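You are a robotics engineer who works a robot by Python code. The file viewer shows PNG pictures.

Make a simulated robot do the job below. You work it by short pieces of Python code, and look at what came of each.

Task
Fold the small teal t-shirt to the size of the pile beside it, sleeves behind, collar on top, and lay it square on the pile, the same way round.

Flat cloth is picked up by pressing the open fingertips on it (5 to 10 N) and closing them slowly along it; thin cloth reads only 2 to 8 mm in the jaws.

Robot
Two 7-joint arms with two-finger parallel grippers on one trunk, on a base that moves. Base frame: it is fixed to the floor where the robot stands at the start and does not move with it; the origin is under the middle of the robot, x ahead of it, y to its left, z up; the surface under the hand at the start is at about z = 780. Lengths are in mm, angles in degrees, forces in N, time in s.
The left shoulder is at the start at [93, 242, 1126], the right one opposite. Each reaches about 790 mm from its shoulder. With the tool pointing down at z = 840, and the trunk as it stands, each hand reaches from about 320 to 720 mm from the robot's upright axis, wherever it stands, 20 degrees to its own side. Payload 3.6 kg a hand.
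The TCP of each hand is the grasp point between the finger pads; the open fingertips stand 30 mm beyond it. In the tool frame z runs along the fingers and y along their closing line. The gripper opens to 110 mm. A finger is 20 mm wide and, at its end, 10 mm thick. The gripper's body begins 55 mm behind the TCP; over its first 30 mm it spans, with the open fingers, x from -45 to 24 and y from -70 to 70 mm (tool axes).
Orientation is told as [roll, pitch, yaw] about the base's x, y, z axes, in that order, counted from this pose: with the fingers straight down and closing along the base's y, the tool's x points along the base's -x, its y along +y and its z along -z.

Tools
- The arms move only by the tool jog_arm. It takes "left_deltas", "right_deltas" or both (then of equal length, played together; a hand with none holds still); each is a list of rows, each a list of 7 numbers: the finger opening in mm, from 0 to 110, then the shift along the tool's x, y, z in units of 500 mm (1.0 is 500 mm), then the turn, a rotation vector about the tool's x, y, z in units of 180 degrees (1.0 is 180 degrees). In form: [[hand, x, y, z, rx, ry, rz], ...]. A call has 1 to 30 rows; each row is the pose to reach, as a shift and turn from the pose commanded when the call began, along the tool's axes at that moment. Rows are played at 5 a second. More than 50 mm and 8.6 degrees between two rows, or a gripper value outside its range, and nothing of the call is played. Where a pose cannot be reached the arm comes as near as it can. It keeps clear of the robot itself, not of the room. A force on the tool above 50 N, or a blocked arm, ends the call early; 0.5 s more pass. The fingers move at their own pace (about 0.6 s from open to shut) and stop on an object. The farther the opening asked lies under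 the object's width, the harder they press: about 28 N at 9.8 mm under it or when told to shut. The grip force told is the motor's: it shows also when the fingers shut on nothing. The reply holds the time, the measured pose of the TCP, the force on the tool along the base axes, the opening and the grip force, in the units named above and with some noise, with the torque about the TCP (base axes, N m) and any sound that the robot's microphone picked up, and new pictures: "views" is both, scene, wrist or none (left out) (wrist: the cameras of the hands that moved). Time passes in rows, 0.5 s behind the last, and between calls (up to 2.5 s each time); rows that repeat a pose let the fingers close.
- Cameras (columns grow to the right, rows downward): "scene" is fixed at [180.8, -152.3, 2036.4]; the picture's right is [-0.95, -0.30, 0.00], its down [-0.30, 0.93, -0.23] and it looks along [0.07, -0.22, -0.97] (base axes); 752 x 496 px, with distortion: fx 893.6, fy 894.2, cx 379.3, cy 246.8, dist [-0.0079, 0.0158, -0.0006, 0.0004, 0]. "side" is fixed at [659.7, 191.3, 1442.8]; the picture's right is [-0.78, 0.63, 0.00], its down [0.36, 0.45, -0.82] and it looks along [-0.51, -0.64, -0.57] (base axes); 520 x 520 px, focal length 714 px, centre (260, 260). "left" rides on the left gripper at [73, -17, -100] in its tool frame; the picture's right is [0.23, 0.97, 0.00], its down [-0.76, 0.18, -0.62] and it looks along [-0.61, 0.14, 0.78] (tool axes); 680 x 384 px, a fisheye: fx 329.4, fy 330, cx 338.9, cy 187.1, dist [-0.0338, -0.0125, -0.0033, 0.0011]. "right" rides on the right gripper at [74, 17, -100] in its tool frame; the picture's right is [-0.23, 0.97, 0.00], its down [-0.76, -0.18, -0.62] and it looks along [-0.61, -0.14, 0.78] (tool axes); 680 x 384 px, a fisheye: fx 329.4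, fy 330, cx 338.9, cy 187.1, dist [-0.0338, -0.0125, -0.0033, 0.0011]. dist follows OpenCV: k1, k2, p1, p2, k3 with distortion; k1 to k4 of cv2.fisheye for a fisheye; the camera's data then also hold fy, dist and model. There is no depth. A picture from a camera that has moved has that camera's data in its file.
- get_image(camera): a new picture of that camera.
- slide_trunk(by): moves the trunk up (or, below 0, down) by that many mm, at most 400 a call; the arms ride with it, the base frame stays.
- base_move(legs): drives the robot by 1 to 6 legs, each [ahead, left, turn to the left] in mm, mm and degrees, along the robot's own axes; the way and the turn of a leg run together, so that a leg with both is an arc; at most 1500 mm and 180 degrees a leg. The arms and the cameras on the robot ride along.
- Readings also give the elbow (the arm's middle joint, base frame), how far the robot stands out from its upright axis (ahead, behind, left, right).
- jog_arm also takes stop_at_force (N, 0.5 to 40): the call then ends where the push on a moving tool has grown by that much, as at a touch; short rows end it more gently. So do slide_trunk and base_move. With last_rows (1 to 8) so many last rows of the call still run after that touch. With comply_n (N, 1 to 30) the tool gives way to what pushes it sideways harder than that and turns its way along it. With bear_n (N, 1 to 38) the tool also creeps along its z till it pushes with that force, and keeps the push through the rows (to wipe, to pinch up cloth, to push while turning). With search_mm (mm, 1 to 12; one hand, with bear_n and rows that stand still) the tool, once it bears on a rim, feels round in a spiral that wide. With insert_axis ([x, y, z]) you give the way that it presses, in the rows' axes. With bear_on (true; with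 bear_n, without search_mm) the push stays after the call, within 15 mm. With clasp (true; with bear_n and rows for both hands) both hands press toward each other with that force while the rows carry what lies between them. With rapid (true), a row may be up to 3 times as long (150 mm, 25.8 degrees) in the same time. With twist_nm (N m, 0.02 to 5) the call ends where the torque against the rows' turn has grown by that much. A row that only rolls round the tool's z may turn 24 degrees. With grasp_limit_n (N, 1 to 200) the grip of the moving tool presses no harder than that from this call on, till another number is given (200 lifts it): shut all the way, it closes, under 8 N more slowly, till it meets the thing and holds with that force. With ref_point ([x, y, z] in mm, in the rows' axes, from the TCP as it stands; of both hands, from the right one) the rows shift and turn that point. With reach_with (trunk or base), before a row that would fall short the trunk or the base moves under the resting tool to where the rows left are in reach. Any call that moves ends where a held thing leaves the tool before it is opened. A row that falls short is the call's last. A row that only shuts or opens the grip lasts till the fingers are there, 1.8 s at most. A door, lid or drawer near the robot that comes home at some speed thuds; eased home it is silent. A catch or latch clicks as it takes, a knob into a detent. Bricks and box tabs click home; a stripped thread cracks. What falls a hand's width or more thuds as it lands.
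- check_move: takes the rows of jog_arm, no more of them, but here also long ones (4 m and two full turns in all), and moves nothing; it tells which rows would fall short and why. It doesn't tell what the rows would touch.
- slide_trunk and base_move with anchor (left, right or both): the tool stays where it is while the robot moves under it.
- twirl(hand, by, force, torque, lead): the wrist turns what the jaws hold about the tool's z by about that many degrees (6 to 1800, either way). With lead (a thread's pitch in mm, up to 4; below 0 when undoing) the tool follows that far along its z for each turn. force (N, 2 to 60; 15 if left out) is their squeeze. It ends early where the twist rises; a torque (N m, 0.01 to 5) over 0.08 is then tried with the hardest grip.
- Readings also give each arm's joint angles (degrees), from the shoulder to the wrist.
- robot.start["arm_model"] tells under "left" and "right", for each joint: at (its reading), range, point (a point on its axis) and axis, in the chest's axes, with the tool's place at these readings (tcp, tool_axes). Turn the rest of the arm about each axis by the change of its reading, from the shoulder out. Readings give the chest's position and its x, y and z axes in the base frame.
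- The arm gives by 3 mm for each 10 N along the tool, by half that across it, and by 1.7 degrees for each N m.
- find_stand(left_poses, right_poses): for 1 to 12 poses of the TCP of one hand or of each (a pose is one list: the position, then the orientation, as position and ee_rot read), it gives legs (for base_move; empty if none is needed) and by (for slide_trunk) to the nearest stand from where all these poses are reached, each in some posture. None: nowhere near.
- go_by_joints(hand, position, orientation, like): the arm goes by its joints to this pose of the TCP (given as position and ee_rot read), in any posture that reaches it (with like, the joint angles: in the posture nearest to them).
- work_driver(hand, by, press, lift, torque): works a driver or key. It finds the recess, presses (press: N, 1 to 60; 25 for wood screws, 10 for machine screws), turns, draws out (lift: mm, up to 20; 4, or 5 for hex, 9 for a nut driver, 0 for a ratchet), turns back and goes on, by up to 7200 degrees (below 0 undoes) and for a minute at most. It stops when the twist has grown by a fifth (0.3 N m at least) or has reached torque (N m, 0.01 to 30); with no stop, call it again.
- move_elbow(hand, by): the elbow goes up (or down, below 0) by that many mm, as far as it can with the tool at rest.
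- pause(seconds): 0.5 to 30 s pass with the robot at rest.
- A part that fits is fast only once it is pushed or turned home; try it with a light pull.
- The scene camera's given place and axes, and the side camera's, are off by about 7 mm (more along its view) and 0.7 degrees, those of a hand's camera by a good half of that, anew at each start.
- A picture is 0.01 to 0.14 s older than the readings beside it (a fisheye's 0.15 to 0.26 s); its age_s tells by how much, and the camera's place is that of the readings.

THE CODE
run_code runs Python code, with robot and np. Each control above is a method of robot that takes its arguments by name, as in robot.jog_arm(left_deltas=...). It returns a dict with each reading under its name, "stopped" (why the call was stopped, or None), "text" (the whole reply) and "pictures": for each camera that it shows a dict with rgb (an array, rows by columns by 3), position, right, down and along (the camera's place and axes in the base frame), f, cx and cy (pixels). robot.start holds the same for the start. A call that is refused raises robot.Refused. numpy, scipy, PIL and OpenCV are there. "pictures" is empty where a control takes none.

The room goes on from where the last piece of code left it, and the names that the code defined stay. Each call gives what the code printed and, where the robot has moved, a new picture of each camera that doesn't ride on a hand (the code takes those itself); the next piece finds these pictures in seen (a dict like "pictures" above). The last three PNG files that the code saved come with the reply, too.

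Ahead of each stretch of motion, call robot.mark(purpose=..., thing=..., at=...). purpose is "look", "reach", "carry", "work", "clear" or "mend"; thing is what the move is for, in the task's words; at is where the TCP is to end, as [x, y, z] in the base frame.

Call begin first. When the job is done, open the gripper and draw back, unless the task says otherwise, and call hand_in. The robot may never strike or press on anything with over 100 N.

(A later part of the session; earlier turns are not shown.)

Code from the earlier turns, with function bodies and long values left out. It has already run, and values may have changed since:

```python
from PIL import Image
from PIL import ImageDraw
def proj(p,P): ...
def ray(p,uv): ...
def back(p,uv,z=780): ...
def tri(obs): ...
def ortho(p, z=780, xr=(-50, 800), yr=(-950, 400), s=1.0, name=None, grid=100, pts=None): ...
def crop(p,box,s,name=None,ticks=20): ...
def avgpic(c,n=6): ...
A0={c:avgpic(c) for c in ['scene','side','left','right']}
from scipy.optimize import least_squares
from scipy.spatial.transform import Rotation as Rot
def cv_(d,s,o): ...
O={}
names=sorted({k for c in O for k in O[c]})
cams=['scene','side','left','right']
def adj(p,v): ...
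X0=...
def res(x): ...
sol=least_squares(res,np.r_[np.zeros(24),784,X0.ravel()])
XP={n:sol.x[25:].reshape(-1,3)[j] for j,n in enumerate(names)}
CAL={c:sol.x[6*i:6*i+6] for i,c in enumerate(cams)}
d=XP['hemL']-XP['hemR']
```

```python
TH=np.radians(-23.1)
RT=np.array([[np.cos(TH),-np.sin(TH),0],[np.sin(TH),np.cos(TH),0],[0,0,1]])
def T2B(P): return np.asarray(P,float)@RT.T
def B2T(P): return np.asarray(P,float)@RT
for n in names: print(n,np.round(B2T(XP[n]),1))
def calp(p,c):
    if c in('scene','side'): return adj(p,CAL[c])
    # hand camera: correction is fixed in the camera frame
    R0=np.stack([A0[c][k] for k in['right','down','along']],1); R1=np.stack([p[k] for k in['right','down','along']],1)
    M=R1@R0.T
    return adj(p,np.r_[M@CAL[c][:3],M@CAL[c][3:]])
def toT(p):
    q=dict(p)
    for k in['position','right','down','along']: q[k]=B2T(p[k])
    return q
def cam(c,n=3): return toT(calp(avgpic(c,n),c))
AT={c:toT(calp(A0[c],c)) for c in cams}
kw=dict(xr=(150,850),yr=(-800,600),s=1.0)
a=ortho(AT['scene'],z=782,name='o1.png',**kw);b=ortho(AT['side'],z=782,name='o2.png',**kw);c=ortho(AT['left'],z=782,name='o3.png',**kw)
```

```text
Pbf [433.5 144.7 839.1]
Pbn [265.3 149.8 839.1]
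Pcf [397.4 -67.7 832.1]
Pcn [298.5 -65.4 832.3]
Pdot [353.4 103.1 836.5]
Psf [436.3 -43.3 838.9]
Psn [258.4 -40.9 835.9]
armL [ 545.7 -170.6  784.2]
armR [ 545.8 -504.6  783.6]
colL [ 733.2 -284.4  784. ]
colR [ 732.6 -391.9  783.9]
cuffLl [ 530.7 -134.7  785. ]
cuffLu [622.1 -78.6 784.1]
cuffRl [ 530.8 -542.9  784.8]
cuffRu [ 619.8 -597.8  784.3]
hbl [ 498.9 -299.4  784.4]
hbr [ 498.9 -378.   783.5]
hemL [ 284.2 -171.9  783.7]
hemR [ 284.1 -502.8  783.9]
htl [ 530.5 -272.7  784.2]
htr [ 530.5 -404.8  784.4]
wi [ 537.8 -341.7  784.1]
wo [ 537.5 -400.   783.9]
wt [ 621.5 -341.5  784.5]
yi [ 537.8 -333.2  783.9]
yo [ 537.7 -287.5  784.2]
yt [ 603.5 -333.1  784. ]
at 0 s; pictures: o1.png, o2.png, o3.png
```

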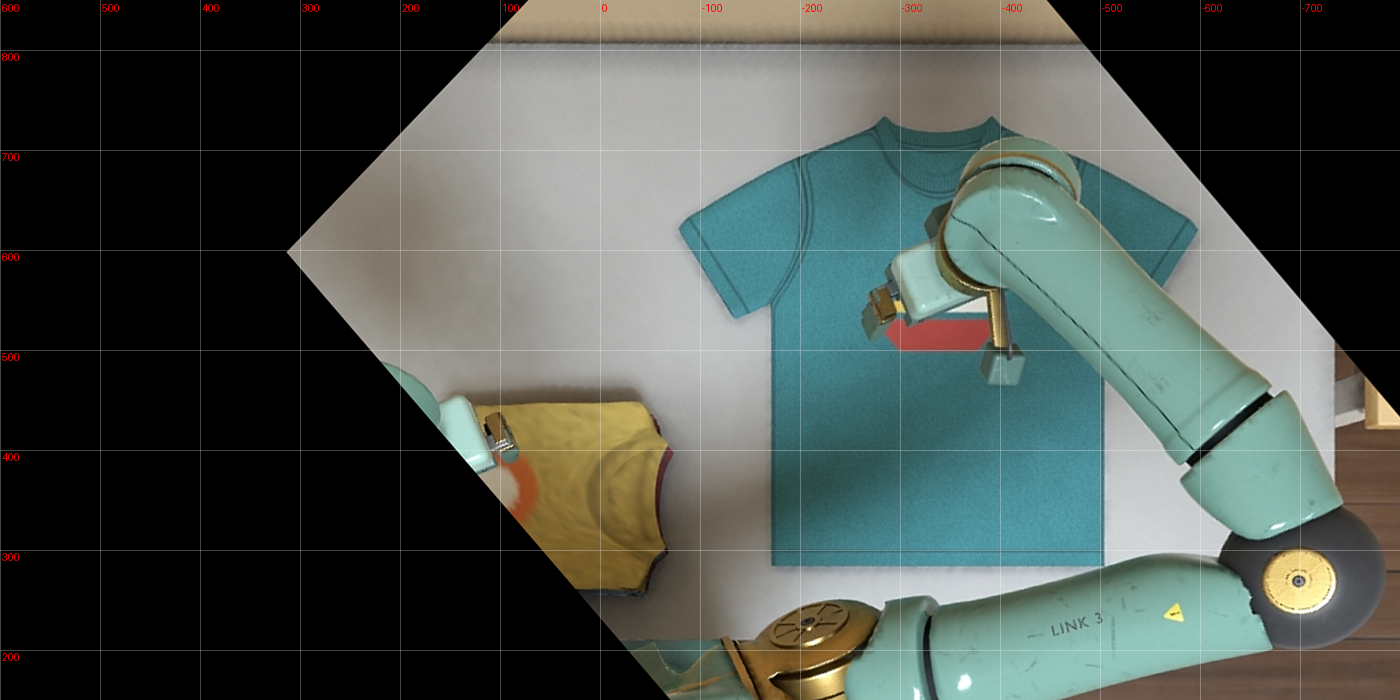

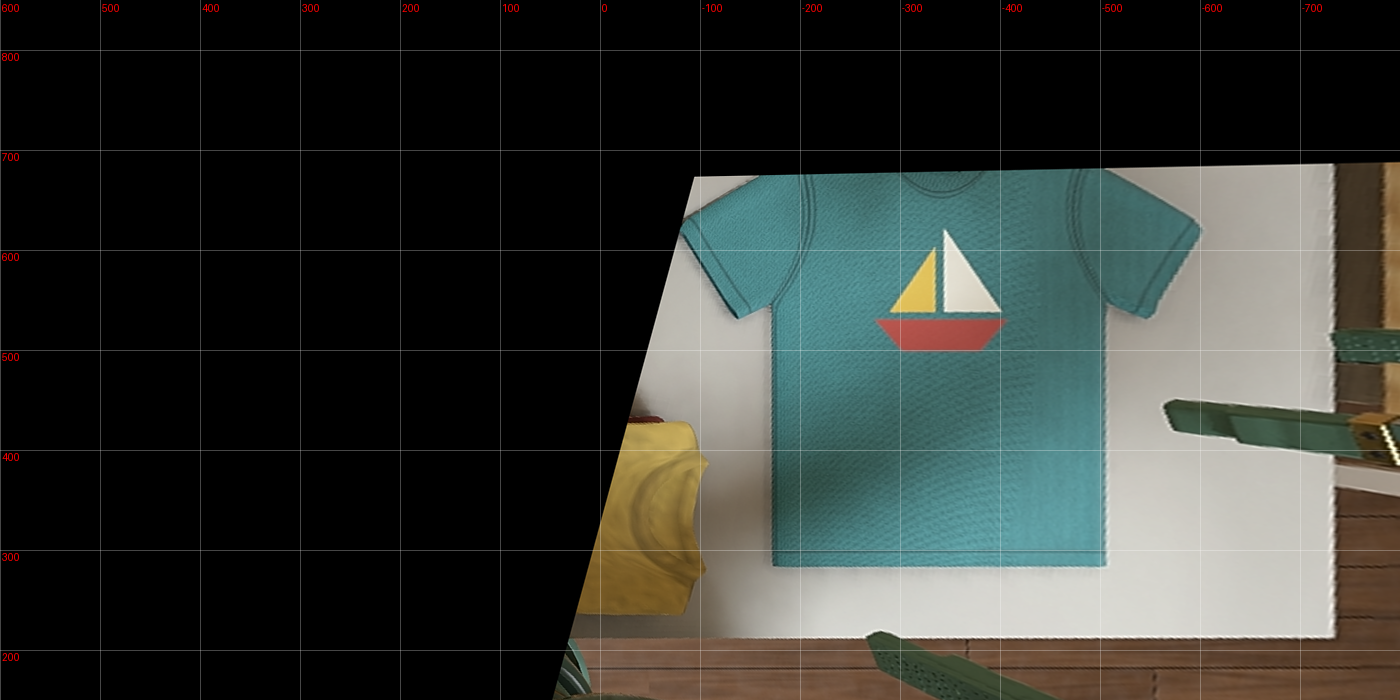

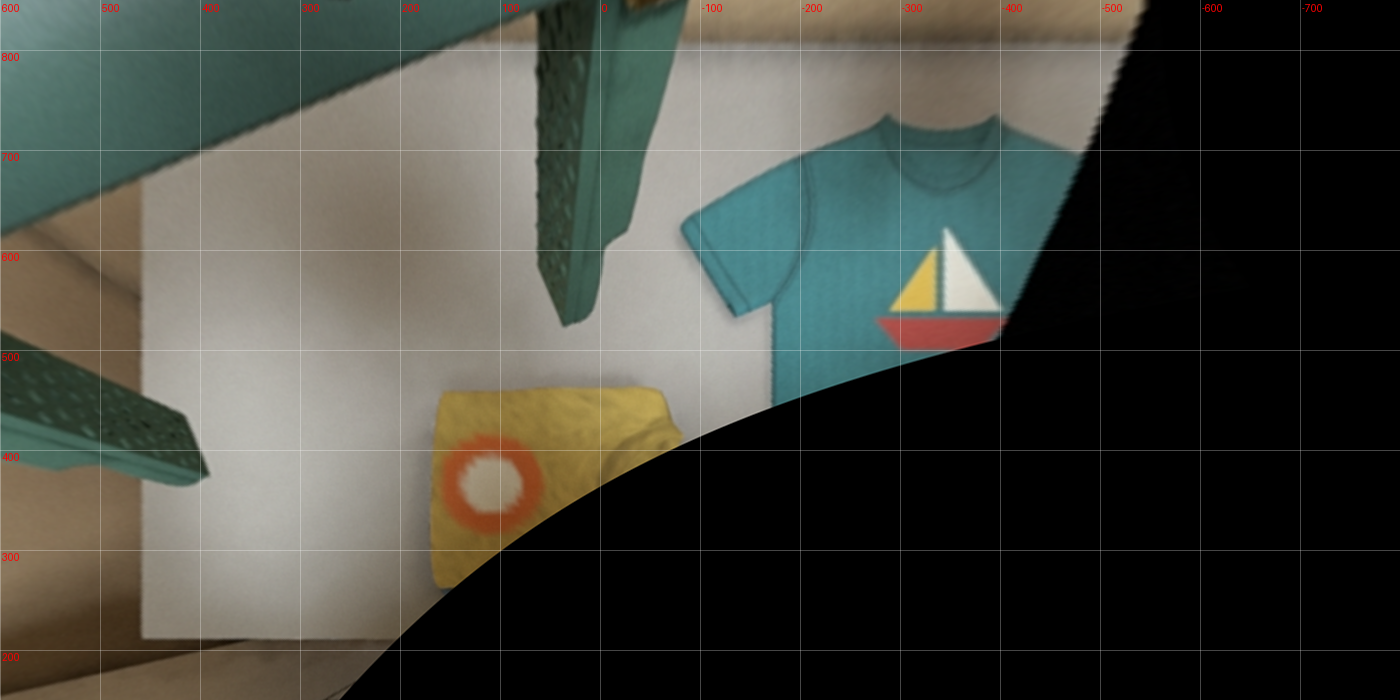

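```python
R0=np.diag([-1.,1,-1])
def RB(rpy): return Rot.from_euler('xyz',rpy,degrees=True).as_matrix()@R0
def rpyB(R): return Rot.from_matrix(R@R0).as_euler('xyz',degrees=True)
def tipT(X,Y,z,roll=0,yaw=0,pitch=0,hroll=0):
    # pose given by the fingertips' middle in the table frame; roll about the table's X is put on last
    R=Rot.from_euler('x',roll,degrees=True).as_matrix()@Rot.from_euler('y',pitch,degrees=True).as_matrix()@RB([hroll,0,yaw])
    return (T2B(np.array([X,Y,z],float)-30*R[:,2]), RT@R)
ST=dict(robot.start)
def cur(h): return (np.array(ST[h+'_position'],float),RB(ST[h+'_ee_rot']))
def row(p0,p,g):
    return [float(g)]+list(map(float,(p0[1].T@(p[0]-p0[0]))/500))+list(map(float,Rot.from_matrix(p0[1].T@p[1]).as_rotvec()/np.pi))
def as_if(p,stand):
    # pose as seen from a stand (X,Y,heading in the table frame), put on the present stand
    x,y,hd=ST['robot x, y, heading']
    Rs=RT@Rot.from_euler('z',stand[2],degrees=True).as_matrix(); ps=T2B([stand[0],stand[1],0])
    Rn=Rot.from_euler('z',hd,degrees=True).as_matrix(); M=Rn@Rs.T
    return (M@(p[0]-ps)+np.array([x,y,0]),M@p[1])
def chk(L,R,stand=None):
    f=(lambda p:p) if stand is None else (lambda p:as_if(p,stand))
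    kw={}
    if L: kw['left_deltas']=[row(cur('left'),f(p),50) for p in L]
    if R: kw['right_deltas']=[row(cur('right'),f(p),50) for p in R]
    try: return robot.check_move(**kw)['text']
    except robot.Refused as e: return 'REFUSED '+str(e)
def foldposes(X,Yf,sg):
    return [tipT(X,Yf,860),tipT(X,Yf,783),tipT(X,Yf-sg*170,950),tipT(X,Yf-sg*60,880,roll=-sg*25),tipT(X,Yf-sg*20,795,roll=-sg*38),tipT(X,Yf+sg*15,840,roll=-sg*38)]
for stand in [(-20,-338,0),(0,-300,-20),(0,-250,-35),(0,-400,-15)]:
    print(stand,'fold R:',chk(foldposes(692,-426,-1),foldposes(299,-426,-1),stand))
    print(stand,'fold L:',chk(foldposes(692,-250,1),foldposes(299,-250,1),stand))
def plist(p): return list(map(float,p[0]))+list(map(float,rpyB(p[1])))
r=robot.find_stand(left_poses=[plist(p) for p in foldposes(692,-426,-1)+foldposes(692,-250,1)],right_poses=[plist(p) for p in foldposes(299,-426,-1)+foldposes(299,-250,1)])
print(r['text'])
```

```text
(-20, -338, 0) fold R: left hand would fall short: row 1, 2, 3, 4, 5, 6 (row 1: joint 2 at its end (1 is at the shoulder); short by 126.0 mm and 0.0 degrees; no clear posture reaches the last pose from here; it does with the base 141.0 mm ahead and -141.0 to the left and the trunk moved by -150.0; with reach_with the robot looks for a place from which the rows are in reach)
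right hand would fall short: row 1, 2, 3, 4 (row 1: joint 4 at its end (1 is at the shoulder); short by 201.0 mm and 0.0 degrees; another posture of the arm reaches the last pose; with reach_with the robot looks for a place from which the rows are in reach)
(-20, -338, 0) fold L: left hand would fall short: row 1, 2, 3, 4, 5, 6 (row 1: the arm is stretched; short by 50.0 mm and 0.0 degrees; the last pose is in reach with the trunk moved by -150.0 mm; with reach_with the robot looks for a place from which the rows are in reach)
right hand would fall short: row 3, 4, 5, 6 (row 3: the arm would meet the robot's body; short by 130.0 mm and 0.0 degrees; no clear posture reaches the last pose from here; it does with the base 71.0 mm ahead and 71.0 to the left and the trunk moved by 150.0; it does with the tool turned by [15.0, 0.0, 0.0] degrees about the base axes; with reach_with the robot looks for a place from which the rows are in reach)
(0, -300, -20) fold R: left hand would fall short: row 1, 2, 4, 5, 6 (row 1: the arm is stretched; short by 17.0 mm and 1.0 degrees; no clear posture reaches the last pose from here; it does with the base 100.0 mm ahead and 0.0 to the left and the trunk moved by -150.0; with reach_with the robot looks for a place from which the rows are in reach)
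right hand would fall short: row 3, 4 (row 3: the arm would meet the robot's body; short by 189.0 mm and 0.0 degrees; another posture of the arm reaches the last pose; with reach_with the robot looks for a place from which the rows are in reach)
(0, -300, -20) fold L: left hand would fall short: row 3 (row 3: the arm is stretched; short by 23.0 mm and 0.0 degrees; another posture of the arm reaches the last pose; with reach_with the robot looks for a place from which the rows are in reach)
right hand would fall short: row 1, 2, 3, 4, 5, 6 (row 1: joint 4 at its end (1 is at the shoulder); short by 463.0 mm and 15.0 degrees; no clear posture reaches the last pose from here; it does with the base -141.0 mm ahead and 141.0 to the left and the trunk moved by -150.0; with reach_with the robot looks for a place from which the rows are in reach)
(0, -250, -35) fold R: left hand would fall short: row 5, 6 (row 5: the arm is stretched; short by 88.0 mm and 12.0 degrees; the last pose is in reach with the trunk moved by -200.0 mm; with reach_with the robot looks for a place from which the rows are in reach)
right hand would fall short: row 3, 4 (row 3: the arm would meet the robot's body; short by 141.0 mm and 0.0 degrees; another posture of the arm reaches the last pose; with reach_with the robot looks for a place from which the rows are in reach)
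(0, -250, -35) fold L: right hand would fall short: row 1, 2, 3, 4, 5, 6 (row 1: joint 4 at its end (1 is at the shoulder); short by 494.0 mm and 26.0 degrees; no clear posture reaches the last pose from here; it does with the base -212.0 mm ahead and 212.0 to the left; with reach_with the robot looks for a place from which the rows are in reach)
(0, -400, -15) fold R: left hand would fall short: row 4, 5, 6 (row 4: the arm is stretched; short by 4.0 mm and 1.0 degrees; no clear posture reaches the last pose from here; it does with the base 100.0 mm ahead and 0.0 to the left and the trunk moved by -150.0; with reach_with the robot looks for a place from which the rows are in reach)
right hand would fall short: row 1, 2, 3, 4, 5, 6 (row 1: joint 4 at its end (1 is at the shoulder); short by 352.0 mm and 10.0 degrees; another posture of the arm reaches the last pose; with reach_with the robot looks for a place from which the rows are in reach)
(0, -400, -15) fold L: right hand would fall short: row 1, 2, 3, 4, 5, 6 (row 1: joint 4 at its end (1 is at the shoulder); short by 537.0 mm and 11.0 degrees; no clear posture reaches the last pose from here; it does with the base 0.0 mm ahead and 200.0 to the left and the trunk moved by 150.0; with reach_with the robot looks for a place from which the rows are in reach)
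legs: None
by: None
at 0 s; pictures: scene, side
```

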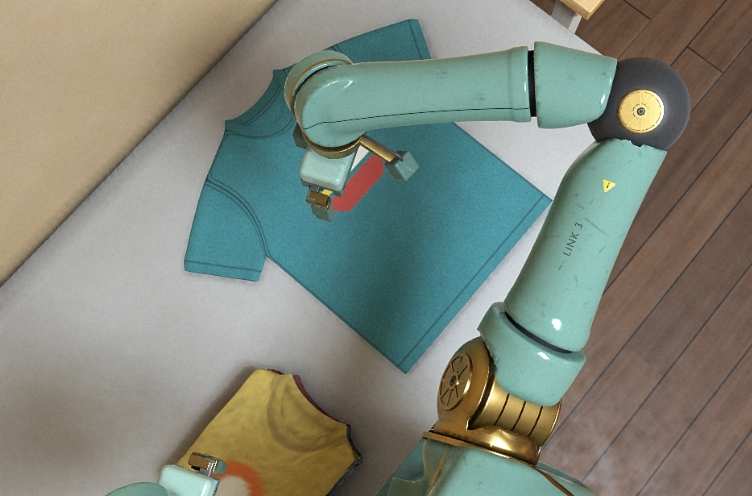

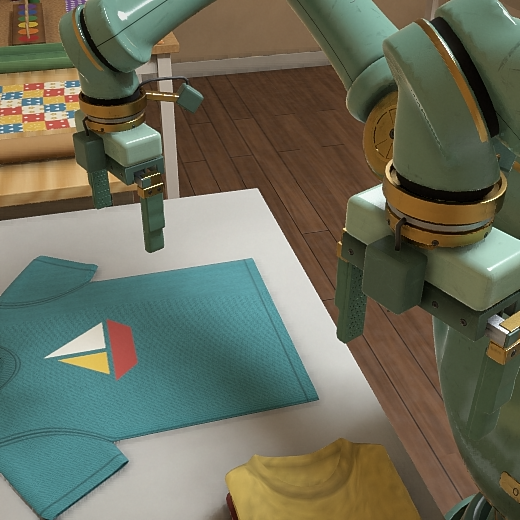

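```python
def stand_of(r):
    if r['legs'] is None: return None
    x,y,h=ST['robot x, y, heading']
    for a,l,t in r['legs']:
        hm=np.radians(h+t/2); x+=a*np.cos(hm)-l*np.sin(hm); y+=a*np.sin(hm)+l*np.cos(hm); h+=t
    return np.round(B2T([x,y,0])[:2]),round(h+23.1,1),r['by']
def fs(L,R):
    r=robot.find_stand(left_poses=[plist(p) for p in L],right_poses=[plist(p) for p in R]); return r['legs'],stand_of(r)
def seq(Y):
    return [tipT(660,Y,1120,yaw=-90,pitch=-30),tipT(350,Y,797,yaw=-90,pitch=-38),tipT(500,Y,783,yaw=-90),tipT(345,Y,945,yaw=-90),tipT(480,Y,797,yaw=-90,pitch=38)]
print(np.round(B2T(seq(0)[0][1][:,2]),2))
print('pick',fs([tipT(299,-426,783),tipT(299,-426,860)],[tipT(692,-426,783),tipT(692,-426,860)]))
print('rest',fs(seq(-200),seq(-595)))
print('all',fs([tipT(299,-426,783)]+seq(-200),[tipT(692,-426,783)]+seq(-595)))
print('R fold, right far',fs(foldposes(299,-426,-1),foldposes(692,-426,-1)))
print('R fold, left far',fs(foldposes(692,-426,-1),foldposes(299,-426,-1)))
print('L fold, right far',fs(foldposes(299,-250,1),foldposes(692,-250,1)))
print('L fold, left far',fs(foldposes(692,-250,1),foldposes(299,-250,1)))
```

```text
[ 0.5   0.   -0.87]
pick ([[-225.0, -450.0, 0.0], [0.0, 0.0, 15.0]], (array([ -29., -501.]), 38.1, 0.0))
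rest (None, None)
all (None, None)
R fold, right far (None, None)
R fold, left far (None, None)
L fold, right far (None, None)
L fold, left far (None, None)
at 0 s; pictures: scene, side
```

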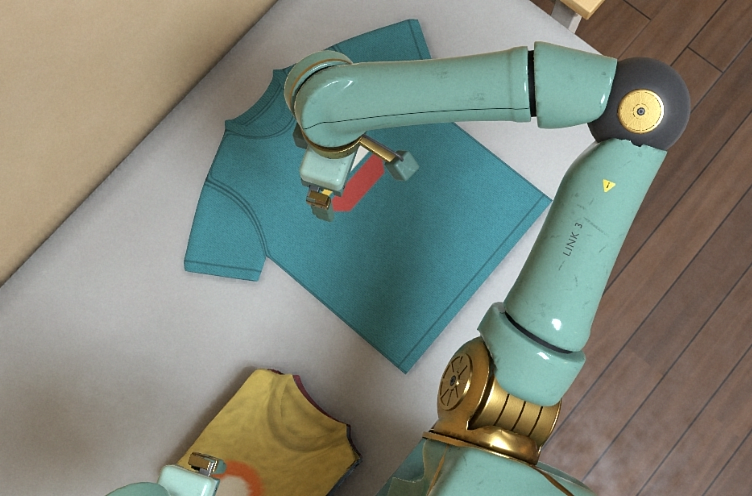

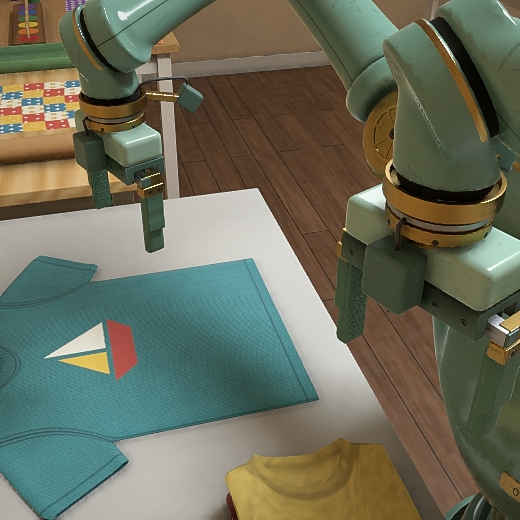

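```python
crop(A0['side'],(340,260,520,520),4,'c1.png')
crop(A0['scene'],(340,296,752,496),3,'c2.png')
for z in (50,150,250,350): print(z,np.round(back(adj(A0['side'],CAL['side']),[(447,510),(478,495)],z)))
for z in (600,700,800,900,1000): print(z,np.round(back(adj(A0['side'],CAL['side']),[(433,330),(442,420),(480,500)],z)))
AM=robot.start['arm_model']
def fk(h,q,chest=None):
    m=AM[h]; M=np.eye(3); t=np.zeros(3); pts=[]
    for i in range(7):
        a=np.array(m['axis'][i]); a=a/np.linalg.norm(a); p=np.array(m['point'][i])
        pts.append(M@p+t)
        Ri=Rot.from_rotvec(a*np.radians(q[i]-m['at'][i])).as_matrix()
        t=t+M@(p-Ri@p); M=M@Ri
    C=np.array(ST['chest axes']).T; c=np.array(ST['chest position'])
    P=M@np.array(m['tcp'])+t; R=M@np.array(m['tool_axes']).T
    return C@P+c,C@R,np.array(pts)@C.T+c
for h in('left','right'):
    P,R,pts=fk(h,ST[h+'_joint angles']); print(np.round(P,1),np.round(R,2),np.round(pts),sep='\n')
    print(np.linalg.norm(pts[3]-pts[1]),np.linalg.norm(pts[5]-pts[3]),np.linalg.norm(P-pts[5]))
```

```text
50 [[-319. -337.   50.]
 [-409. -318.   50.]]
150 [[-249. -299.  150.]
 [-332. -282.  150.]]
250 [[-178. -261.  250.]
 [-255. -246.  250.]]
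350 [[-108. -224.  350.]
 [-179. -209.  350.]]
600 [[-219. -396.  600.]
 [ -58. -242.  600.]
 [  18. -111.  600.]]
700 [[-115. -327.  700.]
 [  27. -191.  700.]
 [  94.  -76.  700.]]
800 [[ -10. -257.  800.]
 [ 112. -140.  800.]
 [ 171.  -40.  800.]]
900 [[  94. -188.  900.]
 [ 198.  -89.  900.]
 [ 247.   -5.  900.]]
1000 [[ 198. -119. 1000.]
 [ 283.  -38. 1000.]
 [ 323.   31. 1000.]]
[ 349.8  -26.4 1119.4]
[[-1.    0.   -0.  ]
 [ 0.    1.    0.01]
 [ 0.    0.01 -1.  ]]
[[  93.  174. 1126.]
 [  93.  242. 1126.]
 [ 163.  256. 1187.]
 [ 330.  260. 1330.]
 [ 352.  166. 1336.]
 [ 350.  -28. 1309.]
 [ 350.  -28. 1254.]]
313.30685051721906 289.4008873706544 190.06328251431236
[ 340.7 -460.7 1036.8]
[[-1.    0.01  0.01]
 [ 0.01  1.    0.  ]
 [-0.01  0.   -1.  ]]
[[  93. -174. 1126.]
 [  93. -242. 1126.]
 [  74. -323. 1169.]
 [  59. -517. 1271.]
 [ 156. -516. 1266.]
 [ 340. -461. 1227.]
 [ 340. -461. 1172.]]
313.32719845102605 289.49813696806183 190.01261625916396
at 0 s; pictures: c1.png, c2.png
```

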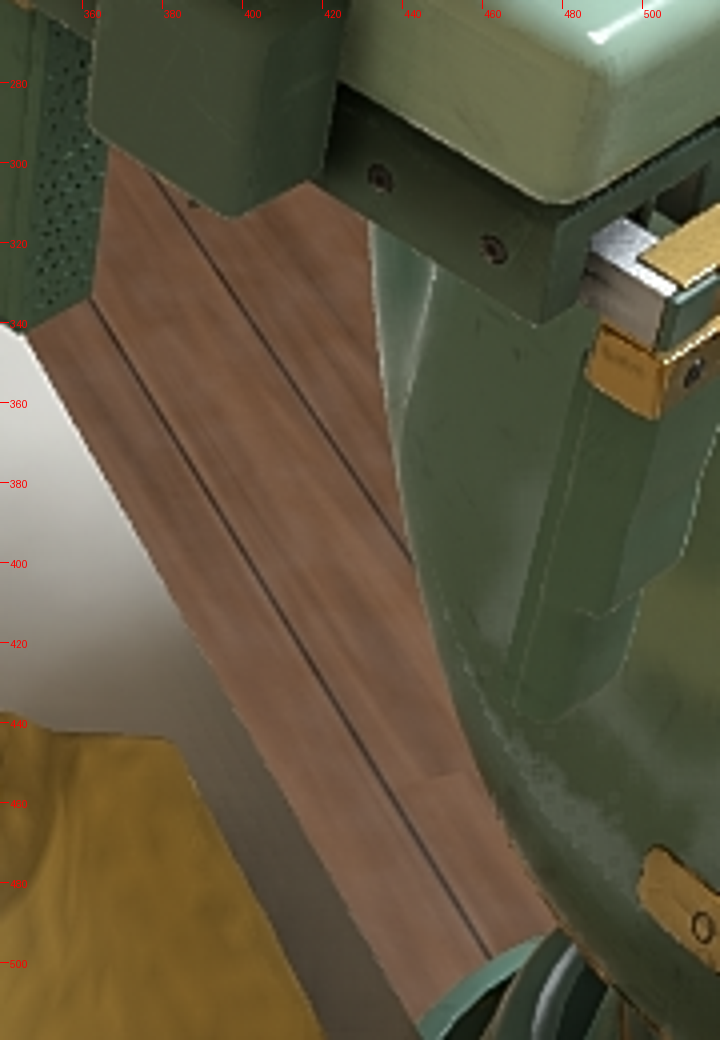

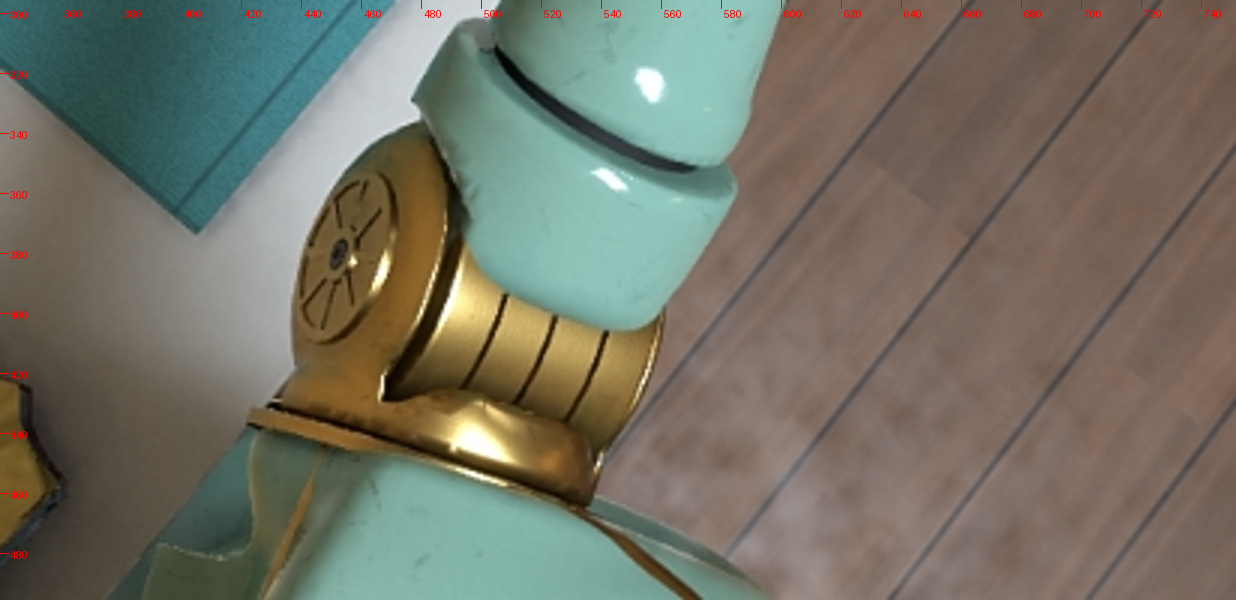

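```python
for z in (200,300): 
    P=back(adj(A0['scene'],CAL['scene']),[(541,461),(570,474),(592,494)],z); print(z,np.round(P),np.round(np.hypot(P[:,0],P[:,1])))
def bar(X,Y,z,psi,tau,L):
    b=Rot.from_euler('z',psi,degrees=True).apply([-1,0,0])
    c=np.array([X,Y,z],float)
    return tipT(*(c+b*L/2),yaw=psi,hroll=tau),tipT(*(c-b*L/2),yaw=psi,hroll=tau)
def short(t): return t.replace('; with reach_with the robot looks for a place from which the rows are in reach','').replace('(1 is at the shoulder)','')
def chkbar(ws,stand):
    ps=[bar(*w) for w in ws]
    return short(chk([p[0] for p in ps],[p[1] for p in ps],stand))
print('landing 1')
ws=[(550,0,1000,-90,10,393),(650,0,1110,-90,30,393),(700,0,1110,-90,30,393),(740,0,1110,-90,35,393),(600,0,1000,-90,35,393)]+[(x,0,797,-90,35,393) for x in (480,460,440,420,400,380,360)]
print(chkbar(ws,(0,0,0)))
print('top 2')
ws=[(550,0,1000,-90,0,393)]+[(x,0,945,-90,0,393) for x in (460,440,420,400,380,360,340,320)]
print(chkbar(ws,(0,0,0)))
print('landing 2')
ws=[(450,0,945,-90,0,393)]+[(x,0,797,-90,-35,393) for x in (460,480,500,520,540,560,580,600)]
print(chkbar(ws,(0,0,0)))
print('pick')
for stand in [(-70,-450,23),(-50,-480,23),(-50,-480,30),(-29,-501,38),(-60,-420,15),(-60,-450,10)]:
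    ws=[(520,-400,1000,-40,0,393),(495,-426,880,0,0,393),(495,-426,783,0,0,393),(500,-410,880,-10,5,393),(520,-380,1000,-35,15,393),(560,-350,1110,-60,25,393)]
    print(stand,chkbar(ws,stand))
```

```text
200 [[-111. -240.  200.]
 [-172. -233.  200.]
 [-223. -209.  200.]] [265. 290. 306.]
300 [[ -95. -235.  300.]
 [-153. -229.  300.]
 [-201. -206.  300.]] [254. 275. 288.]
landing 1
left hand would fall short: row 10, 11, 12 (row 10: joint 4 at its end ; short by 4.0 mm and 0.0 degrees; the last pose is in reach with the trunk moved by 50.0 mm)
right hand would fall short: row 5, 6, 7, 8, 9, 10, 11, 12 (row 5: joint 3, 7 at its end ; short by 24.0 mm and 1.0 degrees; the last pose is in reach with the trunk moved by 50.0 mm)
top 2
left hand would fall short: row 9 (row 9: joint 4 at its end ; short by 6.0 mm and 0.0 degrees; the last pose is in reach with the trunk moved by 50.0 mm)
right hand would fall short: row 7, 8, 9 (row 7: joint 2, 7 at its end ; short by 10.0 mm and 0.0 degrees; the last pose is in reach with the trunk moved by 50.0 mm)
landing 2
left hand would fall short: row 7, 8, 9 (row 7: the arm is stretched; short by 12.0 mm and 0.0 degrees; the last pose is in reach with the trunk moved by -200.0 mm)
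right hand would fall short: row 2, 3, 4, 5, 6, 7, 8, 9 (row 2: joint 1, 2 at its end ; short by 53.0 mm and 13.0 degrees; the last pose is in reach with the trunk moved by -200.0 mm)
pick
(-70, -450, 23) right hand would fall short: row 2, 3, 4 (row 2: the arm is stretched; short by 44.0 mm and 11.0 degrees; another posture of the arm reaches the last pose)
(-50, -480, 23) right hand would fall short: row 2, 3, 4 (row 2: the arm is stretched; short by 22.0 mm and 5.0 degrees; another posture of the arm reaches the last pose)
(-50, -480, 30) every row is in reach
(-29, -501, 38) every row is in reach
(-60, -420, 15) right hand would fall short: row 2, 3, 4, 5, 6 (row 2: the arm is stretched; short by 106.0 mm and 27.0 degrees; another posture of the arm reaches the last pose)
(-60, -450, 10) right hand would fall short: row 1, 2, 3, 4, 5 (row 1: the arm is stretched; short by 24.0 mm and 3.0 degrees; another posture of the arm reaches the last pose)
at 0 s; pictures: scene, side
```

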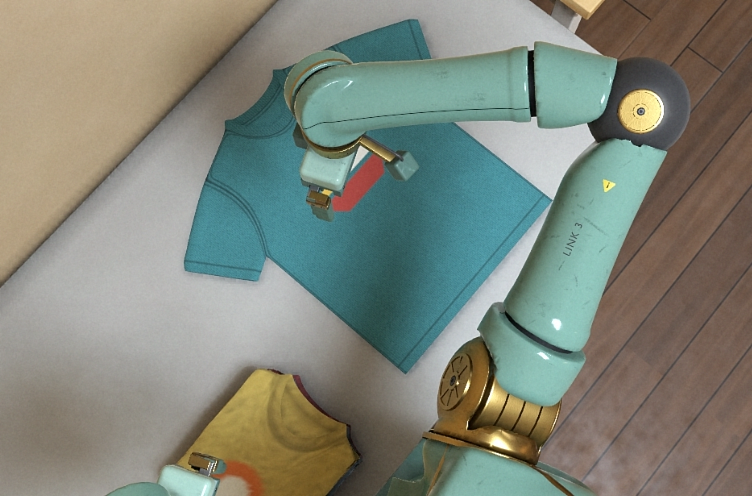

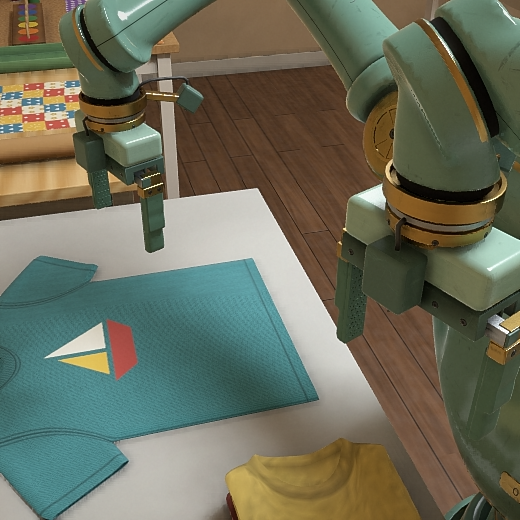

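```python
crop(A0['side'],(120,60,220,130),10,'c1.png',ticks=10)
Pc,e=tri([(adj(A0['scene'],CAL['scene']),(418.8,165.5)),(adj(A0['side'],CAL['side']),(203.5,96.5))]); p0=cur('right'); print(Pc,e,p0[1].T@(Pc-p0[0]))
def bar(X,Y,z,psi,tau,L,lean=0):
    Rz=Rot.from_euler('z',psi,degrees=True); b=Rz.apply([-1,0,0]); c=np.array([X,Y,z],float)
    out=[]
    for sg,yw,ln in((1,0,0),(-1,180,lean)):
        R=Rz.as_matrix()@Rot.from_euler('x',tau,degrees=True).as_matrix()@Rot.from_euler('y',-ln,degrees=True).as_matrix()@RB([0,0,yw])
        out.append((T2B(c+sg*b*L/2-30*R[:,2]),RT@R))
    return out
def chkbar(ws,stand):
    ps=[bar(*w) for w in ws]
    L=[p[0] for p in ps]; R=[p[1] for p in ps]
    return short(chk(L,R,stand))
print(np.round(B2T(bar(495,-426,783,0,0,393,5)[1][1][:,2]),2))
print('landing 1')
ws=[(550,0,1000,-90,10,393),(650,0,1110,-90,30,393),(700,0,1110,-90,30,393),(740,0,1110,-90,35,393),(600,0,1000,-90,35,393)]+[(x,0,797,-90,35,393) for x in (480,460,440,420,400,380,360)]
print(chkbar(ws,(0,0,0)))
print('top 2')
ws=[(550,0,1000,-90,0,393)]+[(x,0,945,-90,0,393) for x in (460,440,420,400,380,360,340,320)]
print(chkbar(ws,(0,0,0)))
print('landing 2')
ws=[(450,0,945,-90,0,393)]+[(x,0,797,-90,-35,393) for x in (460,480,500,520,540,560,580,600)]
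print(chkbar(ws,(0,0,0)))
print('pick')
for stand in [(-70,-450,23),(-50,-480,23),(-50,-480,30),(-29,-501,38),(-60,-440,33),(-70,-470,35),(-40,-440,28)]:
    ws=[(520,-400,1000,-60,0,393),(495,-426,860,0,0,388,4),(492,-426,783,0,0,388,4),(495,-410,880,-10,5,393,4),(520,-380,1000,-35,15,393),(560,-350,1110,-60,25,393)]
    print(stand,chkbar(ws,stand))
```

```text
[ 238.61524825 -444.66795818 1145.45661787] [array([1.5, 2.5]), array([-2.7, -0.7])] [ 101.92647139   15.9168619  -109.49180207]
[ 0.09  0.   -1.  ]
landing 1
left hand would fall short: row 10, 11, 12 (row 10: joint 4 at its end ; short by 4.0 mm and 0.0 degrees; the last pose is in reach with the trunk moved by 50.0 mm)
right hand would fall short: row 10, 11, 12 (row 10: joint 4 at its end ; short by 4.0 mm and 0.0 degrees; the last pose is in reach with the trunk moved by 50.0 mm)
top 2
left hand would fall short: row 9 (row 9: joint 4 at its end ; short by 6.0 mm and 0.0 degrees; the last pose is in reach with the trunk moved by 50.0 mm)
right hand would fall short: row 9 (row 9: joint 4 at its end ; short by 6.0 mm and 0.0 degrees; the last pose is in reach with the trunk moved by 50.0 mm)
landing 2
left hand would fall short: row 7, 8, 9 (row 7: the arm is stretched; short by 12.0 mm and 0.0 degrees; the last pose is in reach with the trunk moved by -200.0 mm)
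right hand would fall short: row 7, 8, 9 (row 7: the arm is stretched; short by 12.0 mm and 0.0 degrees; the last pose is in reach with the trunk moved by -200.0 mm)
pick
(-70, -450, 23) right hand would fall short: row 3 (row 3: the arm is stretched; short by 59.0 mm and 0.0 degrees; another posture of the arm reaches the last pose)
(-50, -480, 23) every row is in reach
(-50, -480, 30) every row is in reach
(-29, -501, 38) every row is in reach
(-60, -440, 33) every row is in reach
(-70, -470, 35) every row is in reach
(-40, -440, 28) every row is in reach
at 0 s; pictures: scene, side, c1.png
```

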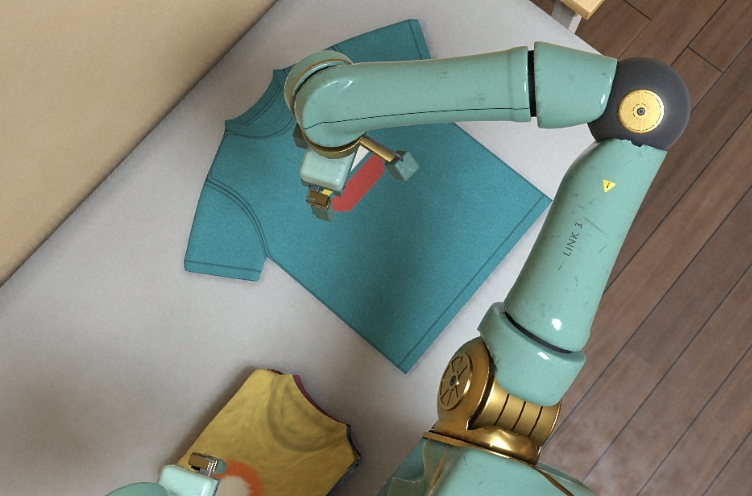

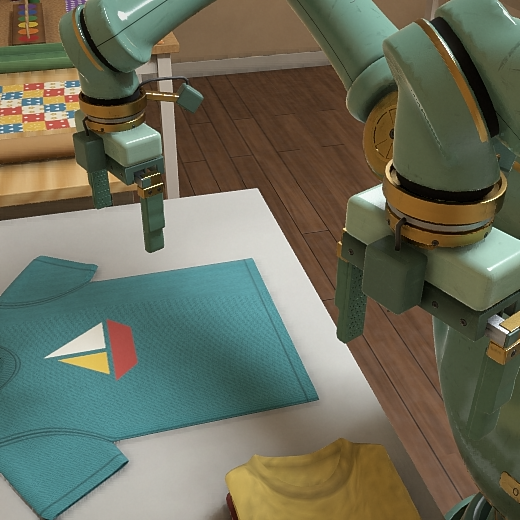

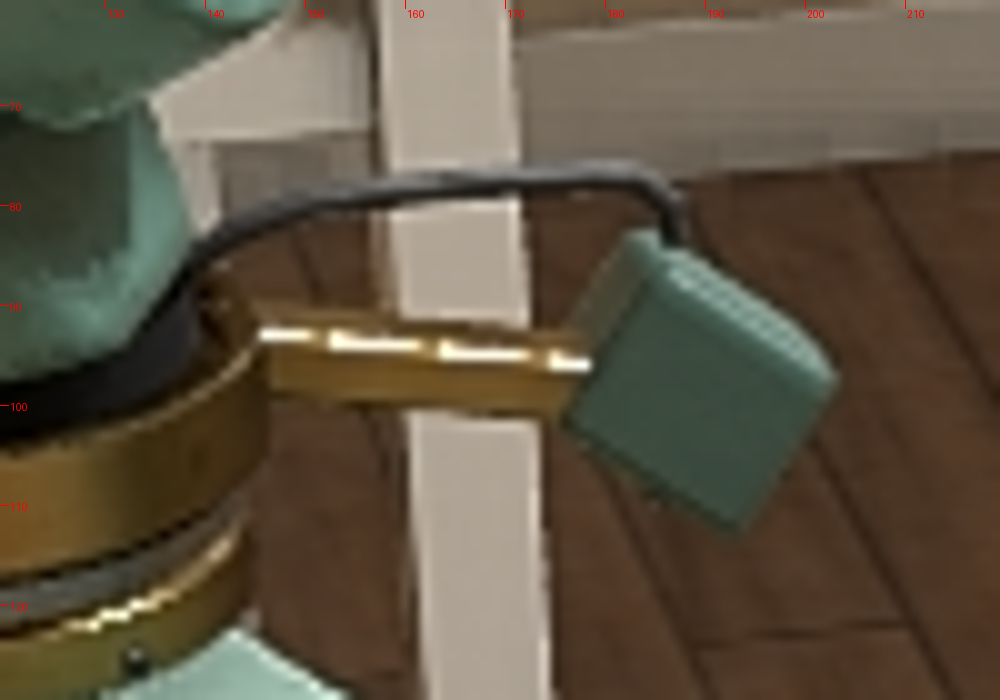

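```python
from scipy.spatial.transform import Slerp
from scipy.interpolate import PchipInterpolator
CMD={}
def upd(r,keep=False):
    for k,v in r.items():
        if k not in('pictures',): ST[k]=v
    if not keep: CMD.clear()
def cmd(h): return CMD.get(h,cur(h))
def tip(h):
    p,R=cur(h); return B2T(p+30*R[:,2])
def rep(r=None):
    if r is not None: print('stopped:',r['stopped'])
    for h in('left','right'):
        print(h,'tipT',np.round(tip(h),1),'rpyT',np.round(rpyB(RT.T@cur(h)[1]),1),'F',np.round(B2T(ST[h+'_force']),1),'gap',ST[h+'_finger_gap'],'gf',ST[h+'_gripper_force'],'q',ST[h+'_joint angles'])
    x,y,hd=ST['robot x, y, heading']; print('stand',np.round(B2T([x,y,0])[:2],1),round(hd+23.1,1),'chest',ST['chest position'],'t',ST['time_s'])
def leg_to(X,Y,hd):
    x,y,h=ST['robot x, y, heading']; d=T2B([X,Y,0])[:2]-np.array([x,y]); t=hd-23.1-h
    a=np.radians(h+t/2); k=1/np.sinc(np.radians(t)/2/np.pi)
    return [float(k*(d[0]*np.cos(a)+d[1]*np.sin(a))),float(k*(-d[0]*np.sin(a)+d[1]*np.cos(a))),float(t)]
lg=leg_to(-50,-465,30); print(lg)
robot.mark(purpose='reach',thing='teal t-shirt',at=[float(v) for v in bar(493,-426,783,0,0,389,4)[0][0]])
r=robot.base_move(legs=[lg]); upd(r); rep(r); print(r['text'])
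```

```text
[-254.35315353759933, -394.25533569367377, 6.899999999999999]
stopped: None
left tipT [ 267.5 -313.8 1088.8] rpyT [ 0.5  0.3 29.7] F [-0.3 -0.4  0.1] gap 110.0 gf 0.1 q [142.9, 8.6, -95.7, 104.0, 160.8, -99.6, 120.8]
right tipT [ 476.1 -695.1 1006.7] rpyT [-0.  -0.3 29.5] F [ 0.1 -0.2 -0.1] gap 110.0 gf 0.0 q [35.0, 120.2, -23.2, 121.3, 143.5, -93.6, 45.0]
stand [ -46.4 -466.3] 30.0 chest [-154.8, -400.4, 1129.8] t 4.0
time_s: 4.0
left_position: [123.1, -393.8, 1118.8]
left_ee_rot: [0.5, 0.3, 6.6]
left_force: [-0.4, -0.3, 0.1]
left_torque: [0.05, -0.06, -0.01]
left_finger_gap: 110.0
left_gripper_force: 0.1
left_joint angles: [142.9, 8.6, -95.7, 104.0, 160.8, -99.6, 120.8]
left_elbow: [68.9, -112.1, 1329.0]
right_position: [165.1, -826.2, 1036.7]
right_ee_rot: [0.0, -0.3, 6.4]
right_force: [0.0, -0.2, -0.1]
right_torque: [0.03, 0.0, 0.0]
right_finger_gap: 110.0
right_gripper_force: 0.0
right_joint angles: [35.0, 120.2, -23.2, 121.3, 143.5, -93.6, 45.0]
right_elbow: [-108.0, -914.9, 1271.9]
trunk travel left (down, up): [-243.0, 520.0]
robot x, y, heading: [-225.6, -410.7, 6.9]
stands out: [410.0, 300.0, 310.0, 590.0]
chest position: [-154.8, -400.4, 1129.8]
chest axes: [[0.9721, 0.1157, -0.2041], [-0.1181, 0.993, 0.0], [0.2027, 0.0241, 0.9789]]
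at 4 s; pictures: scene, side
```

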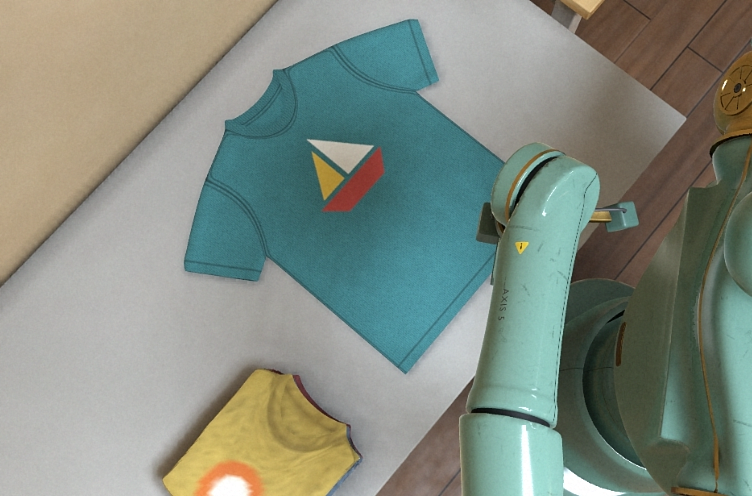

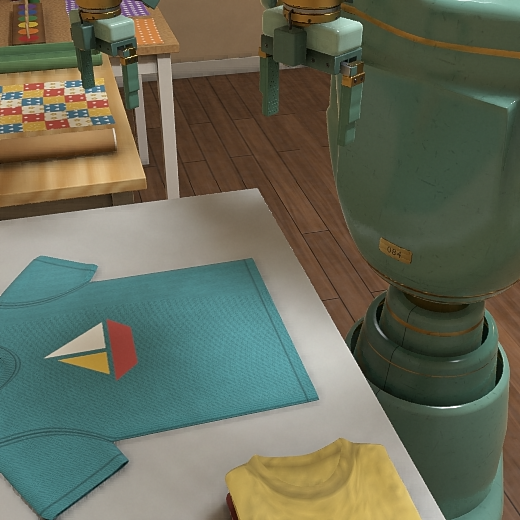

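```python
A1={c:avgpic(c,4) for c in cams}
pts=[B2T(XP[n]) for n in names if n[0]!='P']
kw=dict(xr=(200,820),yr=(-750,200),s=1.3,pts=pts)
ortho(toT(calp(A1['scene'],'scene')),z=784,name='o1.png',**kw);ortho(toT(calp(A1['left'],'left')),z=784,name='o2.png',**kw);ortho(toT(calp(A1['right'],'right')),z=784,name='o3.png',**kw)
def ease(t): return t*t*(3-2*t)
def blend(p0,p1,s,sr=None,via=None):
    sr=s if sr is None else sr
    rv=Rot.from_matrix(p1[1]@p0[1].T).as_rotvec()
    return (p0[0]+(p1[0]-p0[0])*s, Rot.from_rotvec(rv*sr).as_matrix()@p0[1])
def steps(ps,h):
    q=[cmd(h)]+list(ps)
    return max(np.linalg.norm(b[0]-a[0]) for a,b in zip(q,q[1:])), max(np.degrees(Rot.from_matrix(a[1].T@b[1]).magnitude()) for a,b in zip(q,q[1:]))
def mkrows(L,R,gl,gr=None):
    kw={}; gr=gl if gr is None else gr
    for h,ps,g in(('left',L,gl),('right',R,gr)):
        if ps:
            g=[g]*len(ps) if np.isscalar(g) else g
            kw[h+'_deltas']=[row(cmd(h),p,gi) for p,gi in zip(ps,g)]
    return kw
def test(L,R):
    for h,ps in(('left',L),('right',R)):
        if ps: print(h,len(ps),'max step',np.round(steps(ps,h),1))
    print(short(robot.check_move(**mkrows(L,R,50))['text']))
def go(L,R,gl,gr=None,**kw):
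    r=robot.jog_arm(**mkrows(L,R,gl,gr),**kw); upd(r,keep=True)
    for h,ps in(('left',L),('right',R)):
        if ps:
            if r['stopped'] is None and 'bear_n' not in kw and np.linalg.norm(cur(h)[0]-ps[-1][0])<4: CMD[h]=ps[-1]
            else: CMD.pop(h,None)
    rep(r); return r
def path(p0,p1,n,lift=0,zpow=1.0,rend=1.0):
    out=[]
    for i in range(1,n+1):
        t=i/n; s=ease(t); tr=min(1,t/rend); sr=0.75*tr+0.25*ease(tr)
        p,R=blend(p0,p1,s,sr); p=p.copy(); p[2]=p0[0][2]+(p1[0][2]-p0[0][2])*ease(t**zpow)+lift*np.sin(np.pi*t)
        out.append((p,R))
    return out
gL,gR=bar(493.5,-426,812,0,0,389,4)
L=path(cmd('left'),gL,22,zpow=1.3); R=path(cmd('right'),gR,22,zpow=1.3)
test(L,R)
```

```text
left 22 max step [22.4  1.5]
right 22 max step [27.1  7.7]
every row is in reach
at 4 s; pictures: scene, side, o1.png, o2.png, o3.png
```

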